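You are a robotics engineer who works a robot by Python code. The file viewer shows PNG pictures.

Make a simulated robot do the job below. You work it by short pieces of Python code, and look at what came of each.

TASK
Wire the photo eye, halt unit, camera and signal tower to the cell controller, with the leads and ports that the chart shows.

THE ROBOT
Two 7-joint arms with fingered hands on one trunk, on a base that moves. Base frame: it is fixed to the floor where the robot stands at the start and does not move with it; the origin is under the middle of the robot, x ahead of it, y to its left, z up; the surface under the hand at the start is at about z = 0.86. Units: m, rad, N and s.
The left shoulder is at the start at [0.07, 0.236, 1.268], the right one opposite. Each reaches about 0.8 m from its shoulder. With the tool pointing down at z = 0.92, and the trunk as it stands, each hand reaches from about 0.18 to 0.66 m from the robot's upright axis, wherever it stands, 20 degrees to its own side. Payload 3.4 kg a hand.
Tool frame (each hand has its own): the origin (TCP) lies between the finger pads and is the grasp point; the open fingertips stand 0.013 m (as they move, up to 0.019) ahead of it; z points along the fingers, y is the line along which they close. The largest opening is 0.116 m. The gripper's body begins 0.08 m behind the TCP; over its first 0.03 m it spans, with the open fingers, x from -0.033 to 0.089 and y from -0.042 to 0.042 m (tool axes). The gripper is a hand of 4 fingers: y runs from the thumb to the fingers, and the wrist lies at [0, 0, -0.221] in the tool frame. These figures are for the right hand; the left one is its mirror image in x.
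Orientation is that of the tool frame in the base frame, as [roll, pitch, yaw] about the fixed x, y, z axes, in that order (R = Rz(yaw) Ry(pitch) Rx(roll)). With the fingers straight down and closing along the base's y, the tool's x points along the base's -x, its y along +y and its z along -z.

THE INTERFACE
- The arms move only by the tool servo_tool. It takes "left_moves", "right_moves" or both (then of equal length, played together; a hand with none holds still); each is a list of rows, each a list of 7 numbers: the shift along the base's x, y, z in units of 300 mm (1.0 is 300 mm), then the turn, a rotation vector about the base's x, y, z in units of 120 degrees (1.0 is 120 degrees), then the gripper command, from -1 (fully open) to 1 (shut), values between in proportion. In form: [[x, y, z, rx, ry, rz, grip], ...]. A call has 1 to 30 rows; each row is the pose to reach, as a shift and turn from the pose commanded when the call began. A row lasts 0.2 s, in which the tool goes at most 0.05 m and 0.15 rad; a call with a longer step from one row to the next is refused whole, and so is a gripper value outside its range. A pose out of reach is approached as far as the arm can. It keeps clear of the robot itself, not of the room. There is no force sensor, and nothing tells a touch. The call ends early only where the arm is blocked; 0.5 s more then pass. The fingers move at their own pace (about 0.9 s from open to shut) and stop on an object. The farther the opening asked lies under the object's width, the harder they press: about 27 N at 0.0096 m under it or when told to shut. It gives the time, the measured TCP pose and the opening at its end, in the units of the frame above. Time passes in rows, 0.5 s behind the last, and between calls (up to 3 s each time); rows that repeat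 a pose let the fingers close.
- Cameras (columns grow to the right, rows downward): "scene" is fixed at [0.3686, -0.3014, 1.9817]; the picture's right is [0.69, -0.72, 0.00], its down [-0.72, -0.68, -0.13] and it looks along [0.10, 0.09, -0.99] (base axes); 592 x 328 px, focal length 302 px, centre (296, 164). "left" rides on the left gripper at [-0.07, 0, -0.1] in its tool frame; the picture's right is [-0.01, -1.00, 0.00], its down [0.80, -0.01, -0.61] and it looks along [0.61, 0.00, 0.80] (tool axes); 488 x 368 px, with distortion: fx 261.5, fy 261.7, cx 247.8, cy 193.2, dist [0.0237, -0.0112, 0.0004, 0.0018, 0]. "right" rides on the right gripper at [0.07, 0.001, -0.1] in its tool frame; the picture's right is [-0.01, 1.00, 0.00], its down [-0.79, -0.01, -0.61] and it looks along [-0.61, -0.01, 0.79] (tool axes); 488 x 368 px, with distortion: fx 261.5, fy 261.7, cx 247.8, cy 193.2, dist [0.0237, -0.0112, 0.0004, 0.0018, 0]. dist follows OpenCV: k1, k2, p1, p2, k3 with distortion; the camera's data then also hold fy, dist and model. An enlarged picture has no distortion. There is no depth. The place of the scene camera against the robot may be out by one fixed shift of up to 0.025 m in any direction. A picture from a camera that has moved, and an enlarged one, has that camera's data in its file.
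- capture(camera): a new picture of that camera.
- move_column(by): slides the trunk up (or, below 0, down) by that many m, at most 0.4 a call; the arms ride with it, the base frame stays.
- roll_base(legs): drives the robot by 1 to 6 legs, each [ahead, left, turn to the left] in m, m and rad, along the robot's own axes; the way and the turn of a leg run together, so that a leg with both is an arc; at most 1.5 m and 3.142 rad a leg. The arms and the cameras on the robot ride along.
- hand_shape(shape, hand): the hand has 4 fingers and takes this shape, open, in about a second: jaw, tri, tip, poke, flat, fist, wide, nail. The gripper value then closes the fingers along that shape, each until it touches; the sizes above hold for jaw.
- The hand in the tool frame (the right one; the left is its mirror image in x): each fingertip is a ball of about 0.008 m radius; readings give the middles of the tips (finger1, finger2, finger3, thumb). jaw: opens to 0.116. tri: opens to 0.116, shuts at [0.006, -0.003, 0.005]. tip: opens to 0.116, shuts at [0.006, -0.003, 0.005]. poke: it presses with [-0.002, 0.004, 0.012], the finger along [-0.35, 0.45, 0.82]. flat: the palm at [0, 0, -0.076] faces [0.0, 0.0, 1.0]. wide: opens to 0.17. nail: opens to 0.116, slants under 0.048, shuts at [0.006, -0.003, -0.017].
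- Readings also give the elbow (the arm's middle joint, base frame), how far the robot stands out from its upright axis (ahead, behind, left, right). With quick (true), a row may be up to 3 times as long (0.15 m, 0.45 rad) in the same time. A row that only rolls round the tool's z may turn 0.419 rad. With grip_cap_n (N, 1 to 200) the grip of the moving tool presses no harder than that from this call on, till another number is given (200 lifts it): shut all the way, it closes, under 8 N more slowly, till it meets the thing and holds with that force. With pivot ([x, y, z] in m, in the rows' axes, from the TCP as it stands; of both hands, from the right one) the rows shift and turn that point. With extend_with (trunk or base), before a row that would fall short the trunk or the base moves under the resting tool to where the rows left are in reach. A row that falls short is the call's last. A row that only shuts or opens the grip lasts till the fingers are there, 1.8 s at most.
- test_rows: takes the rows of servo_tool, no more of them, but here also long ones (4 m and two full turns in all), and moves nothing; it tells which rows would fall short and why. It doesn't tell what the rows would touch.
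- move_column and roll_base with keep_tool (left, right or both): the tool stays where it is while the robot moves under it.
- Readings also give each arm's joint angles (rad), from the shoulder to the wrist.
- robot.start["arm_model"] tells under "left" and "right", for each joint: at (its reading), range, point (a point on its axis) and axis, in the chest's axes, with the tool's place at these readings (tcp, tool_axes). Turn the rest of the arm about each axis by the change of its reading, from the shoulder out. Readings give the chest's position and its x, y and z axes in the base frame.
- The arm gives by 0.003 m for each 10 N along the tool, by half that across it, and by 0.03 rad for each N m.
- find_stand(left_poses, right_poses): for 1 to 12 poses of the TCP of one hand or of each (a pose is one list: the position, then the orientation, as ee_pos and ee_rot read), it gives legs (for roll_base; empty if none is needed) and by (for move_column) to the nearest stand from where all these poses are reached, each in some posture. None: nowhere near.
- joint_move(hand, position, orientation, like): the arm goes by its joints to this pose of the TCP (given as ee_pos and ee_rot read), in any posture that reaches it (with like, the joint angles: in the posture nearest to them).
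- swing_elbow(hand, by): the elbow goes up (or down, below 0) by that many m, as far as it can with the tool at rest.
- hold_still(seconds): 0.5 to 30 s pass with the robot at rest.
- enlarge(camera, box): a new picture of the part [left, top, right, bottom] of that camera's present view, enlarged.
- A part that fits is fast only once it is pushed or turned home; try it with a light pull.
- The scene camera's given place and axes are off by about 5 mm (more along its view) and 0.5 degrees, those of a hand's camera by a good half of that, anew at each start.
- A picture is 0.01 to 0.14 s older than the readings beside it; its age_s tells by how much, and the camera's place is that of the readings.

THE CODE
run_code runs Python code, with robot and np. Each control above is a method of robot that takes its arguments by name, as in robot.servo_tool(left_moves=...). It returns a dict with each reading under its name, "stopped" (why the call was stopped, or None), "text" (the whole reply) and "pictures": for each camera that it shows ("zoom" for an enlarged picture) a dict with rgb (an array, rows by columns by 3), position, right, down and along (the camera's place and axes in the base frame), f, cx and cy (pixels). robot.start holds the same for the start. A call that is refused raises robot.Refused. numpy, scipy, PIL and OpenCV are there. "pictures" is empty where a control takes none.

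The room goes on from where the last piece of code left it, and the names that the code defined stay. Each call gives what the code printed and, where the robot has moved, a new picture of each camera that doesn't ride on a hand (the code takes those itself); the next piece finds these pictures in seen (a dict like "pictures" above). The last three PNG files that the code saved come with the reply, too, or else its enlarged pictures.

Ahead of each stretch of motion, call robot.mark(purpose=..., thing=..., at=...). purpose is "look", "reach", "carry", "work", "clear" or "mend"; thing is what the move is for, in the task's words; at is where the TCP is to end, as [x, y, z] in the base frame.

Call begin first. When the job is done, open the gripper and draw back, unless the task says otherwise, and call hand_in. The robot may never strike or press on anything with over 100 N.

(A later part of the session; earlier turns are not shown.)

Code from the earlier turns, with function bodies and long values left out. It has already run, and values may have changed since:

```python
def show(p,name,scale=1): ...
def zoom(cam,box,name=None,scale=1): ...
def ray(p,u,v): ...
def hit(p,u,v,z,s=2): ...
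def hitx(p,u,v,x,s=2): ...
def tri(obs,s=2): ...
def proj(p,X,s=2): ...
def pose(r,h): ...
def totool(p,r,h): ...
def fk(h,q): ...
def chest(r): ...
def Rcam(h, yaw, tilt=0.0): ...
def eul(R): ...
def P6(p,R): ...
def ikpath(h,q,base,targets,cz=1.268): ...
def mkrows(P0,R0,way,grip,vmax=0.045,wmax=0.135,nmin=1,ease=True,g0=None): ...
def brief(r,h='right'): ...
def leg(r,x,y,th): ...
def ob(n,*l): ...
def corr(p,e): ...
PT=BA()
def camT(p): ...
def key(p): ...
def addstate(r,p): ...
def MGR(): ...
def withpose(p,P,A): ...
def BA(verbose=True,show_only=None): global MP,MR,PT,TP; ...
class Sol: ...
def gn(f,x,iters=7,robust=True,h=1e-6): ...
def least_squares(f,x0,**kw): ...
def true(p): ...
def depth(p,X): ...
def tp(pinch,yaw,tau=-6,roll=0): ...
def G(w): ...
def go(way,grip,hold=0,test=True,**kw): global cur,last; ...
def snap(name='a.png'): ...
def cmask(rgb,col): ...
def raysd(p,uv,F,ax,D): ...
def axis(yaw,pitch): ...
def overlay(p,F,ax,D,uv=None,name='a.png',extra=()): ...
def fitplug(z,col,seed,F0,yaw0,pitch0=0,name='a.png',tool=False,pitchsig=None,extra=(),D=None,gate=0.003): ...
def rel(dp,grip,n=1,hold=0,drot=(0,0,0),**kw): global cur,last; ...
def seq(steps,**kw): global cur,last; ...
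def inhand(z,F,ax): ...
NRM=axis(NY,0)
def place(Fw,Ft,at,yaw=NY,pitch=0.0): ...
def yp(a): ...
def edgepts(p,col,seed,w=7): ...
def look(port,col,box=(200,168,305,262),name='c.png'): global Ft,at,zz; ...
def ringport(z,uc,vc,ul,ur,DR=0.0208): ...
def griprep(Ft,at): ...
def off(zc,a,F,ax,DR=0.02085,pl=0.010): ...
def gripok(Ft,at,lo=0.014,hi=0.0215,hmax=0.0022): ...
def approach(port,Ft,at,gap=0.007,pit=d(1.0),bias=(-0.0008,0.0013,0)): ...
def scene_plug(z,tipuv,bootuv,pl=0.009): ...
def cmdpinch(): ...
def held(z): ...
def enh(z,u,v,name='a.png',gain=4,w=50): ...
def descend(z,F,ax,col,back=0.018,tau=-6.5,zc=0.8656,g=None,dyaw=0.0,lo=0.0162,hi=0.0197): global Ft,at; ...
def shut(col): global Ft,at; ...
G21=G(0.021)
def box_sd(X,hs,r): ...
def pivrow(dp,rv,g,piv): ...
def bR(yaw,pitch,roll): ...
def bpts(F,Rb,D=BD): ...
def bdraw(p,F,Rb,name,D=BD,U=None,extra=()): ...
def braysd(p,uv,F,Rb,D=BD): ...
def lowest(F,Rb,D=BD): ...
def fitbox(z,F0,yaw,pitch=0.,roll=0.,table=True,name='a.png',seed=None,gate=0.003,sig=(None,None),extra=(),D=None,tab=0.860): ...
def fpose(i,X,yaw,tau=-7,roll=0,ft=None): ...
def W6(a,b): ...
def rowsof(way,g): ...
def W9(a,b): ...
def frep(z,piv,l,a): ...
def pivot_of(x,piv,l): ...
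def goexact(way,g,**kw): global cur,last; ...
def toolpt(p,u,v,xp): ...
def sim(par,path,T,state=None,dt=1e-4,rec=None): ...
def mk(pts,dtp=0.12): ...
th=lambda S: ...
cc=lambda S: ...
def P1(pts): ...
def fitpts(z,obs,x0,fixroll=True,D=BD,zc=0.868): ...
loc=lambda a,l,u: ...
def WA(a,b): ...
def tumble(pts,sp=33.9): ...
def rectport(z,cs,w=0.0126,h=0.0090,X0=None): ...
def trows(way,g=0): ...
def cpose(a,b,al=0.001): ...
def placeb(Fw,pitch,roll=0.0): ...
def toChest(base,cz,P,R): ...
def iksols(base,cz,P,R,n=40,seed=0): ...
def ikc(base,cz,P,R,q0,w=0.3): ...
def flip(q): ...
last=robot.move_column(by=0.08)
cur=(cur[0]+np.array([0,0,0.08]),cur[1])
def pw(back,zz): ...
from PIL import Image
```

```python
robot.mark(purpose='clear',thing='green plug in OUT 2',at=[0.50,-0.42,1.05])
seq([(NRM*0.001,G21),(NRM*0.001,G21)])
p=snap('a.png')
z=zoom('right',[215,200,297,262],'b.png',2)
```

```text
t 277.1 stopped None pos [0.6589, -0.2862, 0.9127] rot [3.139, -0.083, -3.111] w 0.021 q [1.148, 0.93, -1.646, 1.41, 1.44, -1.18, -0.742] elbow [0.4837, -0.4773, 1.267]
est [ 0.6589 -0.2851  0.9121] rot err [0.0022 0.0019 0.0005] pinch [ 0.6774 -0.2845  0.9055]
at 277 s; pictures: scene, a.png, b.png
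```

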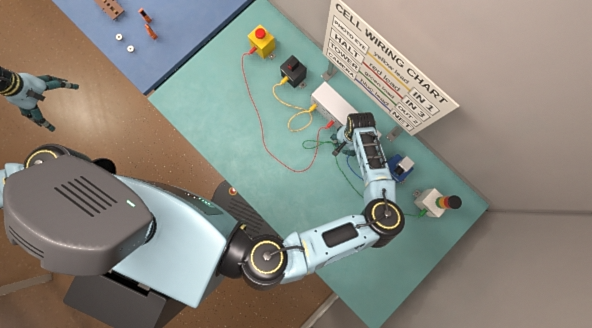

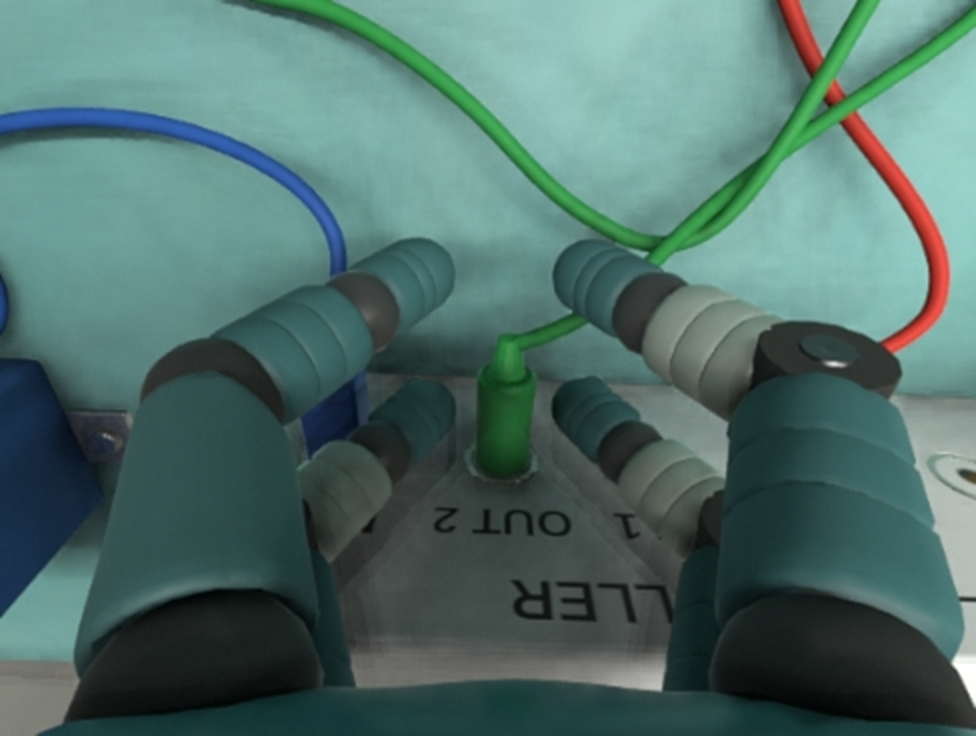

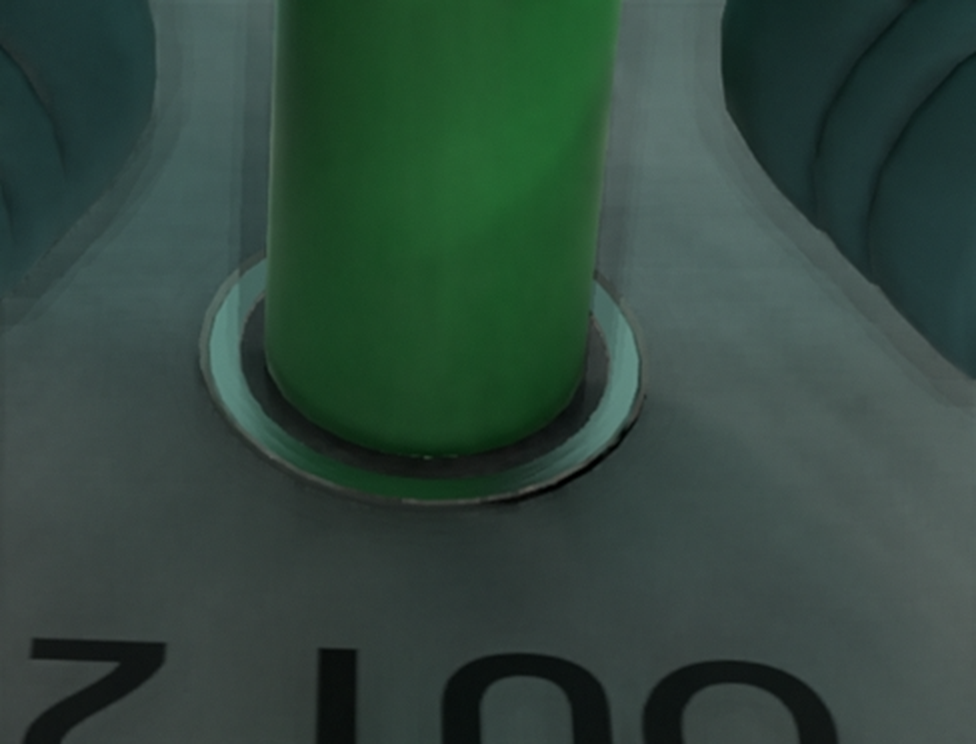

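```python
c0=cmdpinch(); y0=np.rad2deg(yp(cur[1]@np.array([-1,0,0]))[0]); print(c0,y0)
way=[tp(c0+np.array([-0.003,0,0.025]),y0,-4.6),tp(c0+np.array([-0.04,-0.01,0.075]),y0-2,-3),tp([0.56,-0.41,1.025],-12,1),tp([0.49,-0.51,1.04],-22,5)]
robot.mark(purpose='clear',thing='the wired cell',at=[float(x) for x in way[-1][0]])
rows=mkrows(cur[0],cur[1],way,G21)
for r in rows:
    dz=r[2]*0.3
    r[6]=float(G21 if dz<0.05 else -1)
t=robot.test_rows(right_moves=rows)['text']; print(t)
assert 'fall short' not in t
last=robot.servo_tool(right_moves=rows); brief(last); cur=(np.array(way[-1][0]),way[-1][1])
p=snap('a.png')
zs3=zoom('scene',[225,15,375,150],'s1.png',2)
zs4=zoom('scene',[320,115,460,235],'s2.png',2)
```

```text
[ 0.6778 -0.2836  0.9053] 1.6943169857666367
every row is in reach
right fingertips at the last pose, as now bent (base frame): [[0.461, -0.479, 1.038], [0.497, -0.491, 1.04], [0.482, -0.529, 1.04], [0.448, -0.512, 1.037]]
t 279.8 stopped None pos [0.4724, -0.5019, 1.0439] rot [3.137, 0.09, 2.759] w 0.1159 q [1.264, 2.244, -1.721, 2.407, 1.33, -1.112, -0.625] elbow [0.202, -0.6142, 1.388]
est [ 0.4717 -0.5024  1.0437] rot err [ 0.0027 -0.0037  0.0016] pinch [ 0.4897 -0.5096  1.0405]
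at 280 s; pictures: scene, a.png, s1.png, s2.png
```

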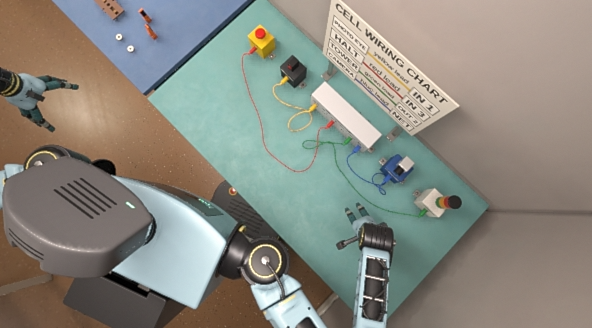

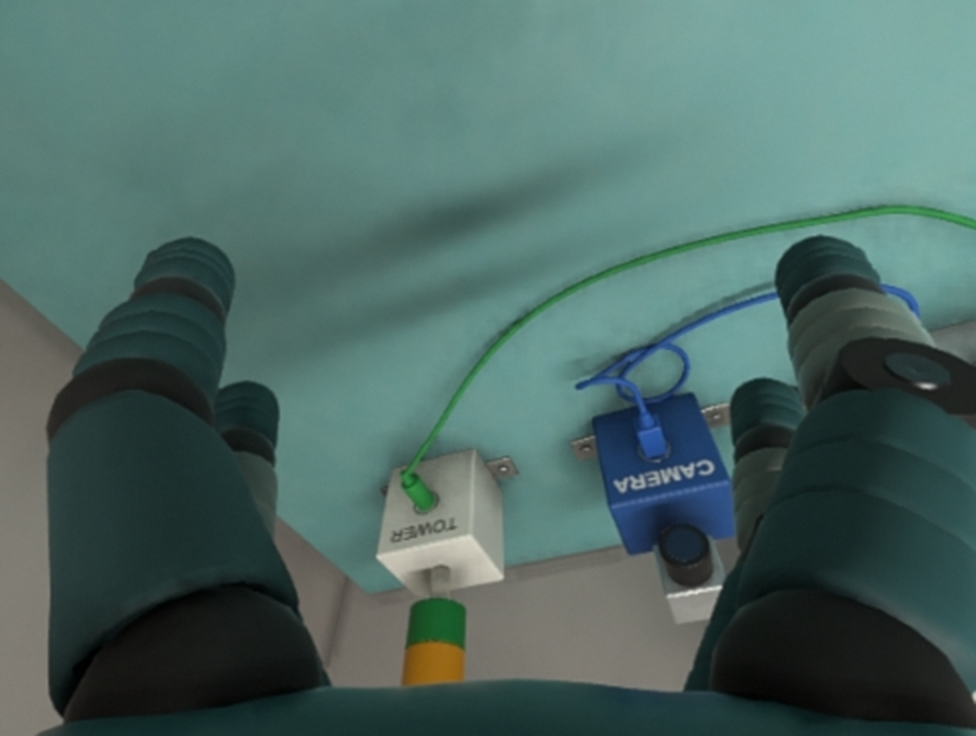

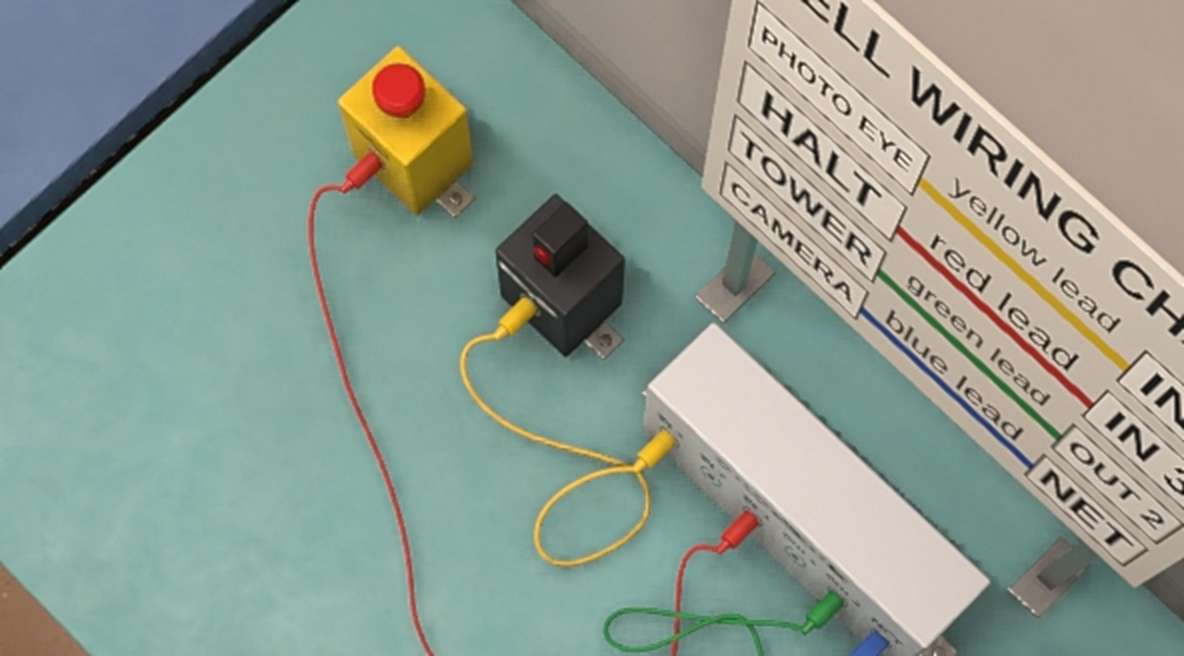

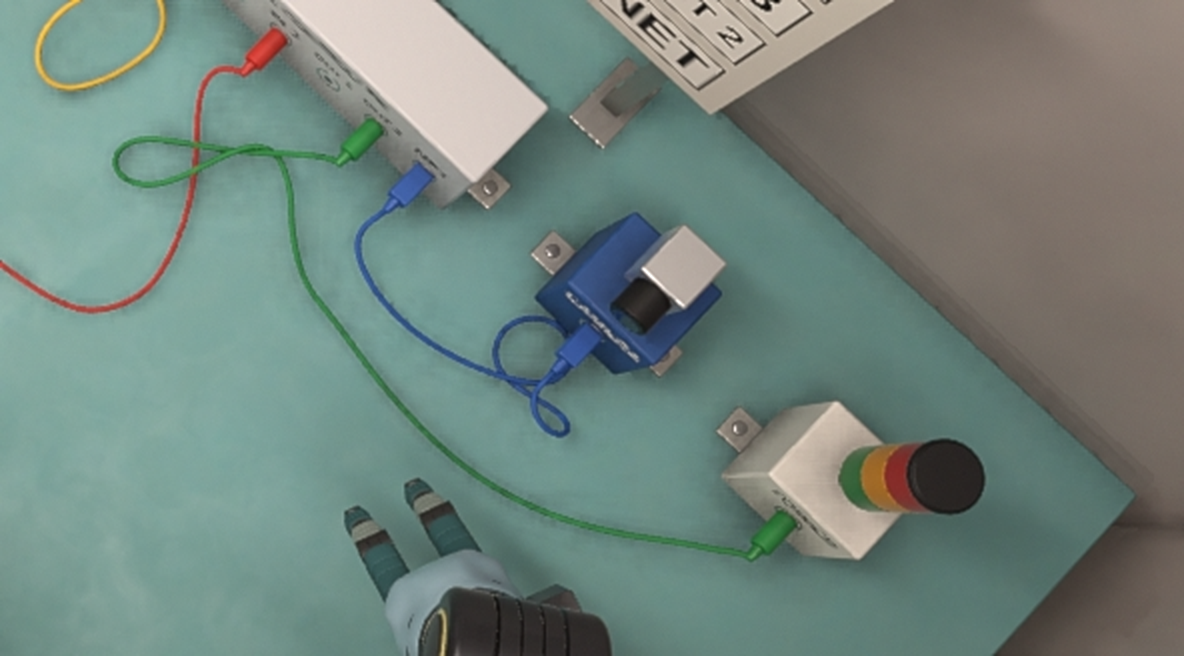

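```python
S=robot.capture(camera='scene')['pictures']['scene']; ts=true(S)
tiles=[]
for k in ['halt','eye','IN1','IN3','OUT2','NET','cam','tower']:
    u,v=proj(ts,PT[k]-NRM*0.012,1)
    zt=zoom('scene',[int(u-16),int(v-9),int(u+16),int(v+9)])
    a=zt['rgb'][:,132:460]
    tiles.append(a)
im=np.vstack([np.hstack(tiles[:4]),np.hstack(tiles[4:])])
Image.fromarray(im.astype(np.uint8)).save('s1.png')
z1=zoom('right',[185,225,240,270],'b.png',2)
z2=zoom('right',[298,195,353,240],'c.png',2)
```

```text
at 280 s; pictures: s1.png, b.png, c.png
```

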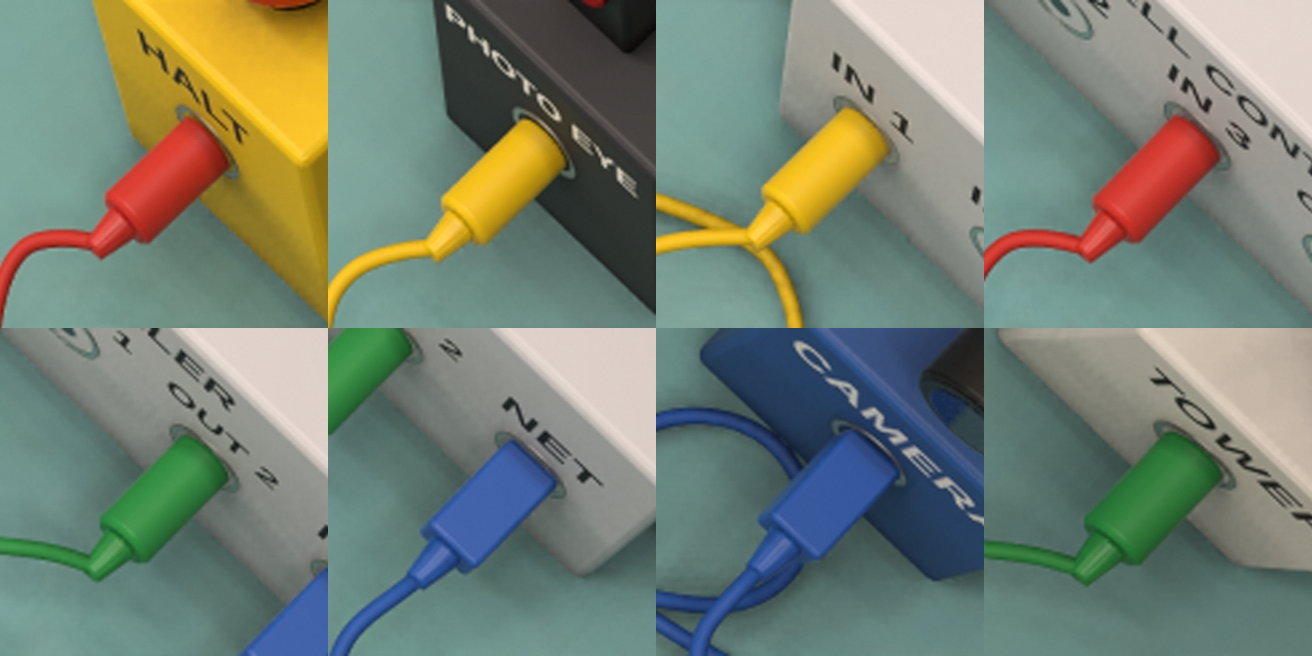

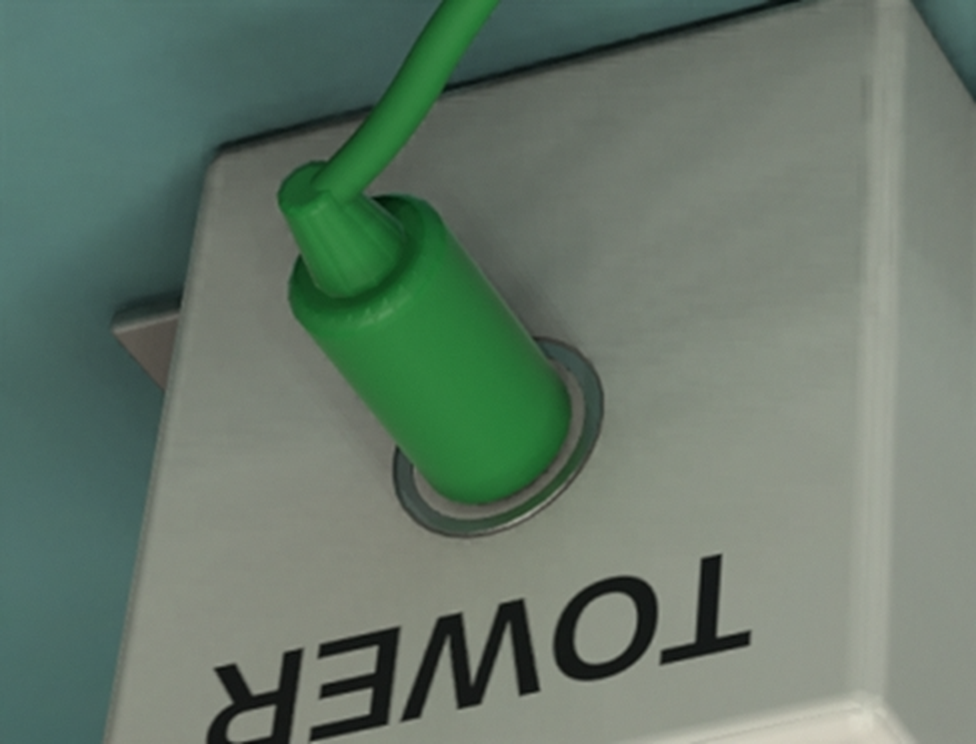

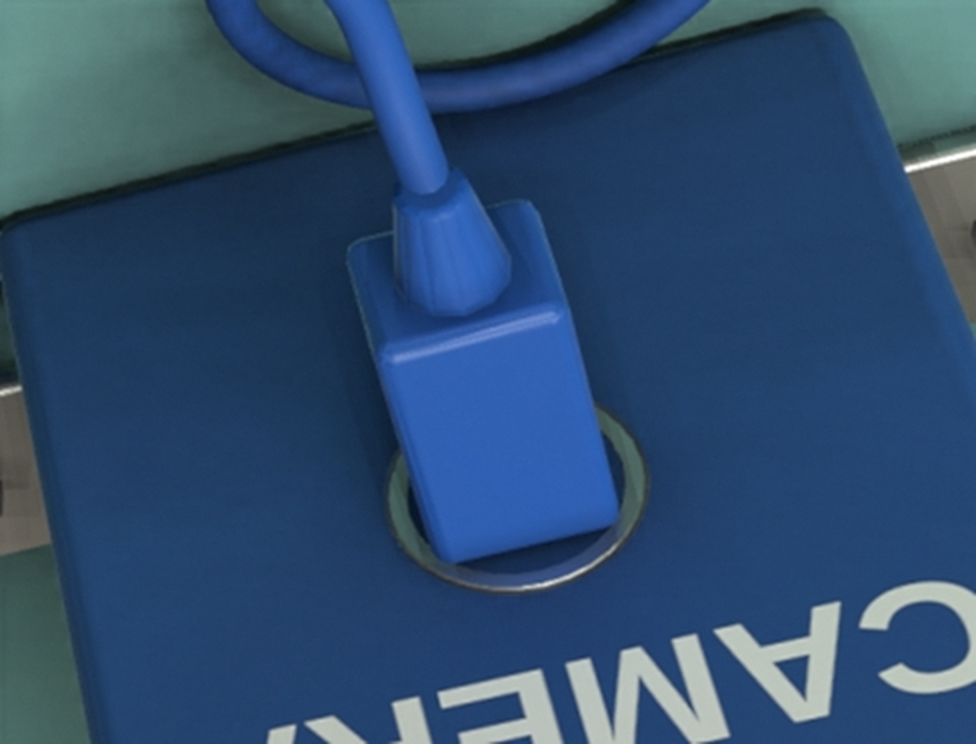

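Request:
hand_in()

```text
Handed in.
```

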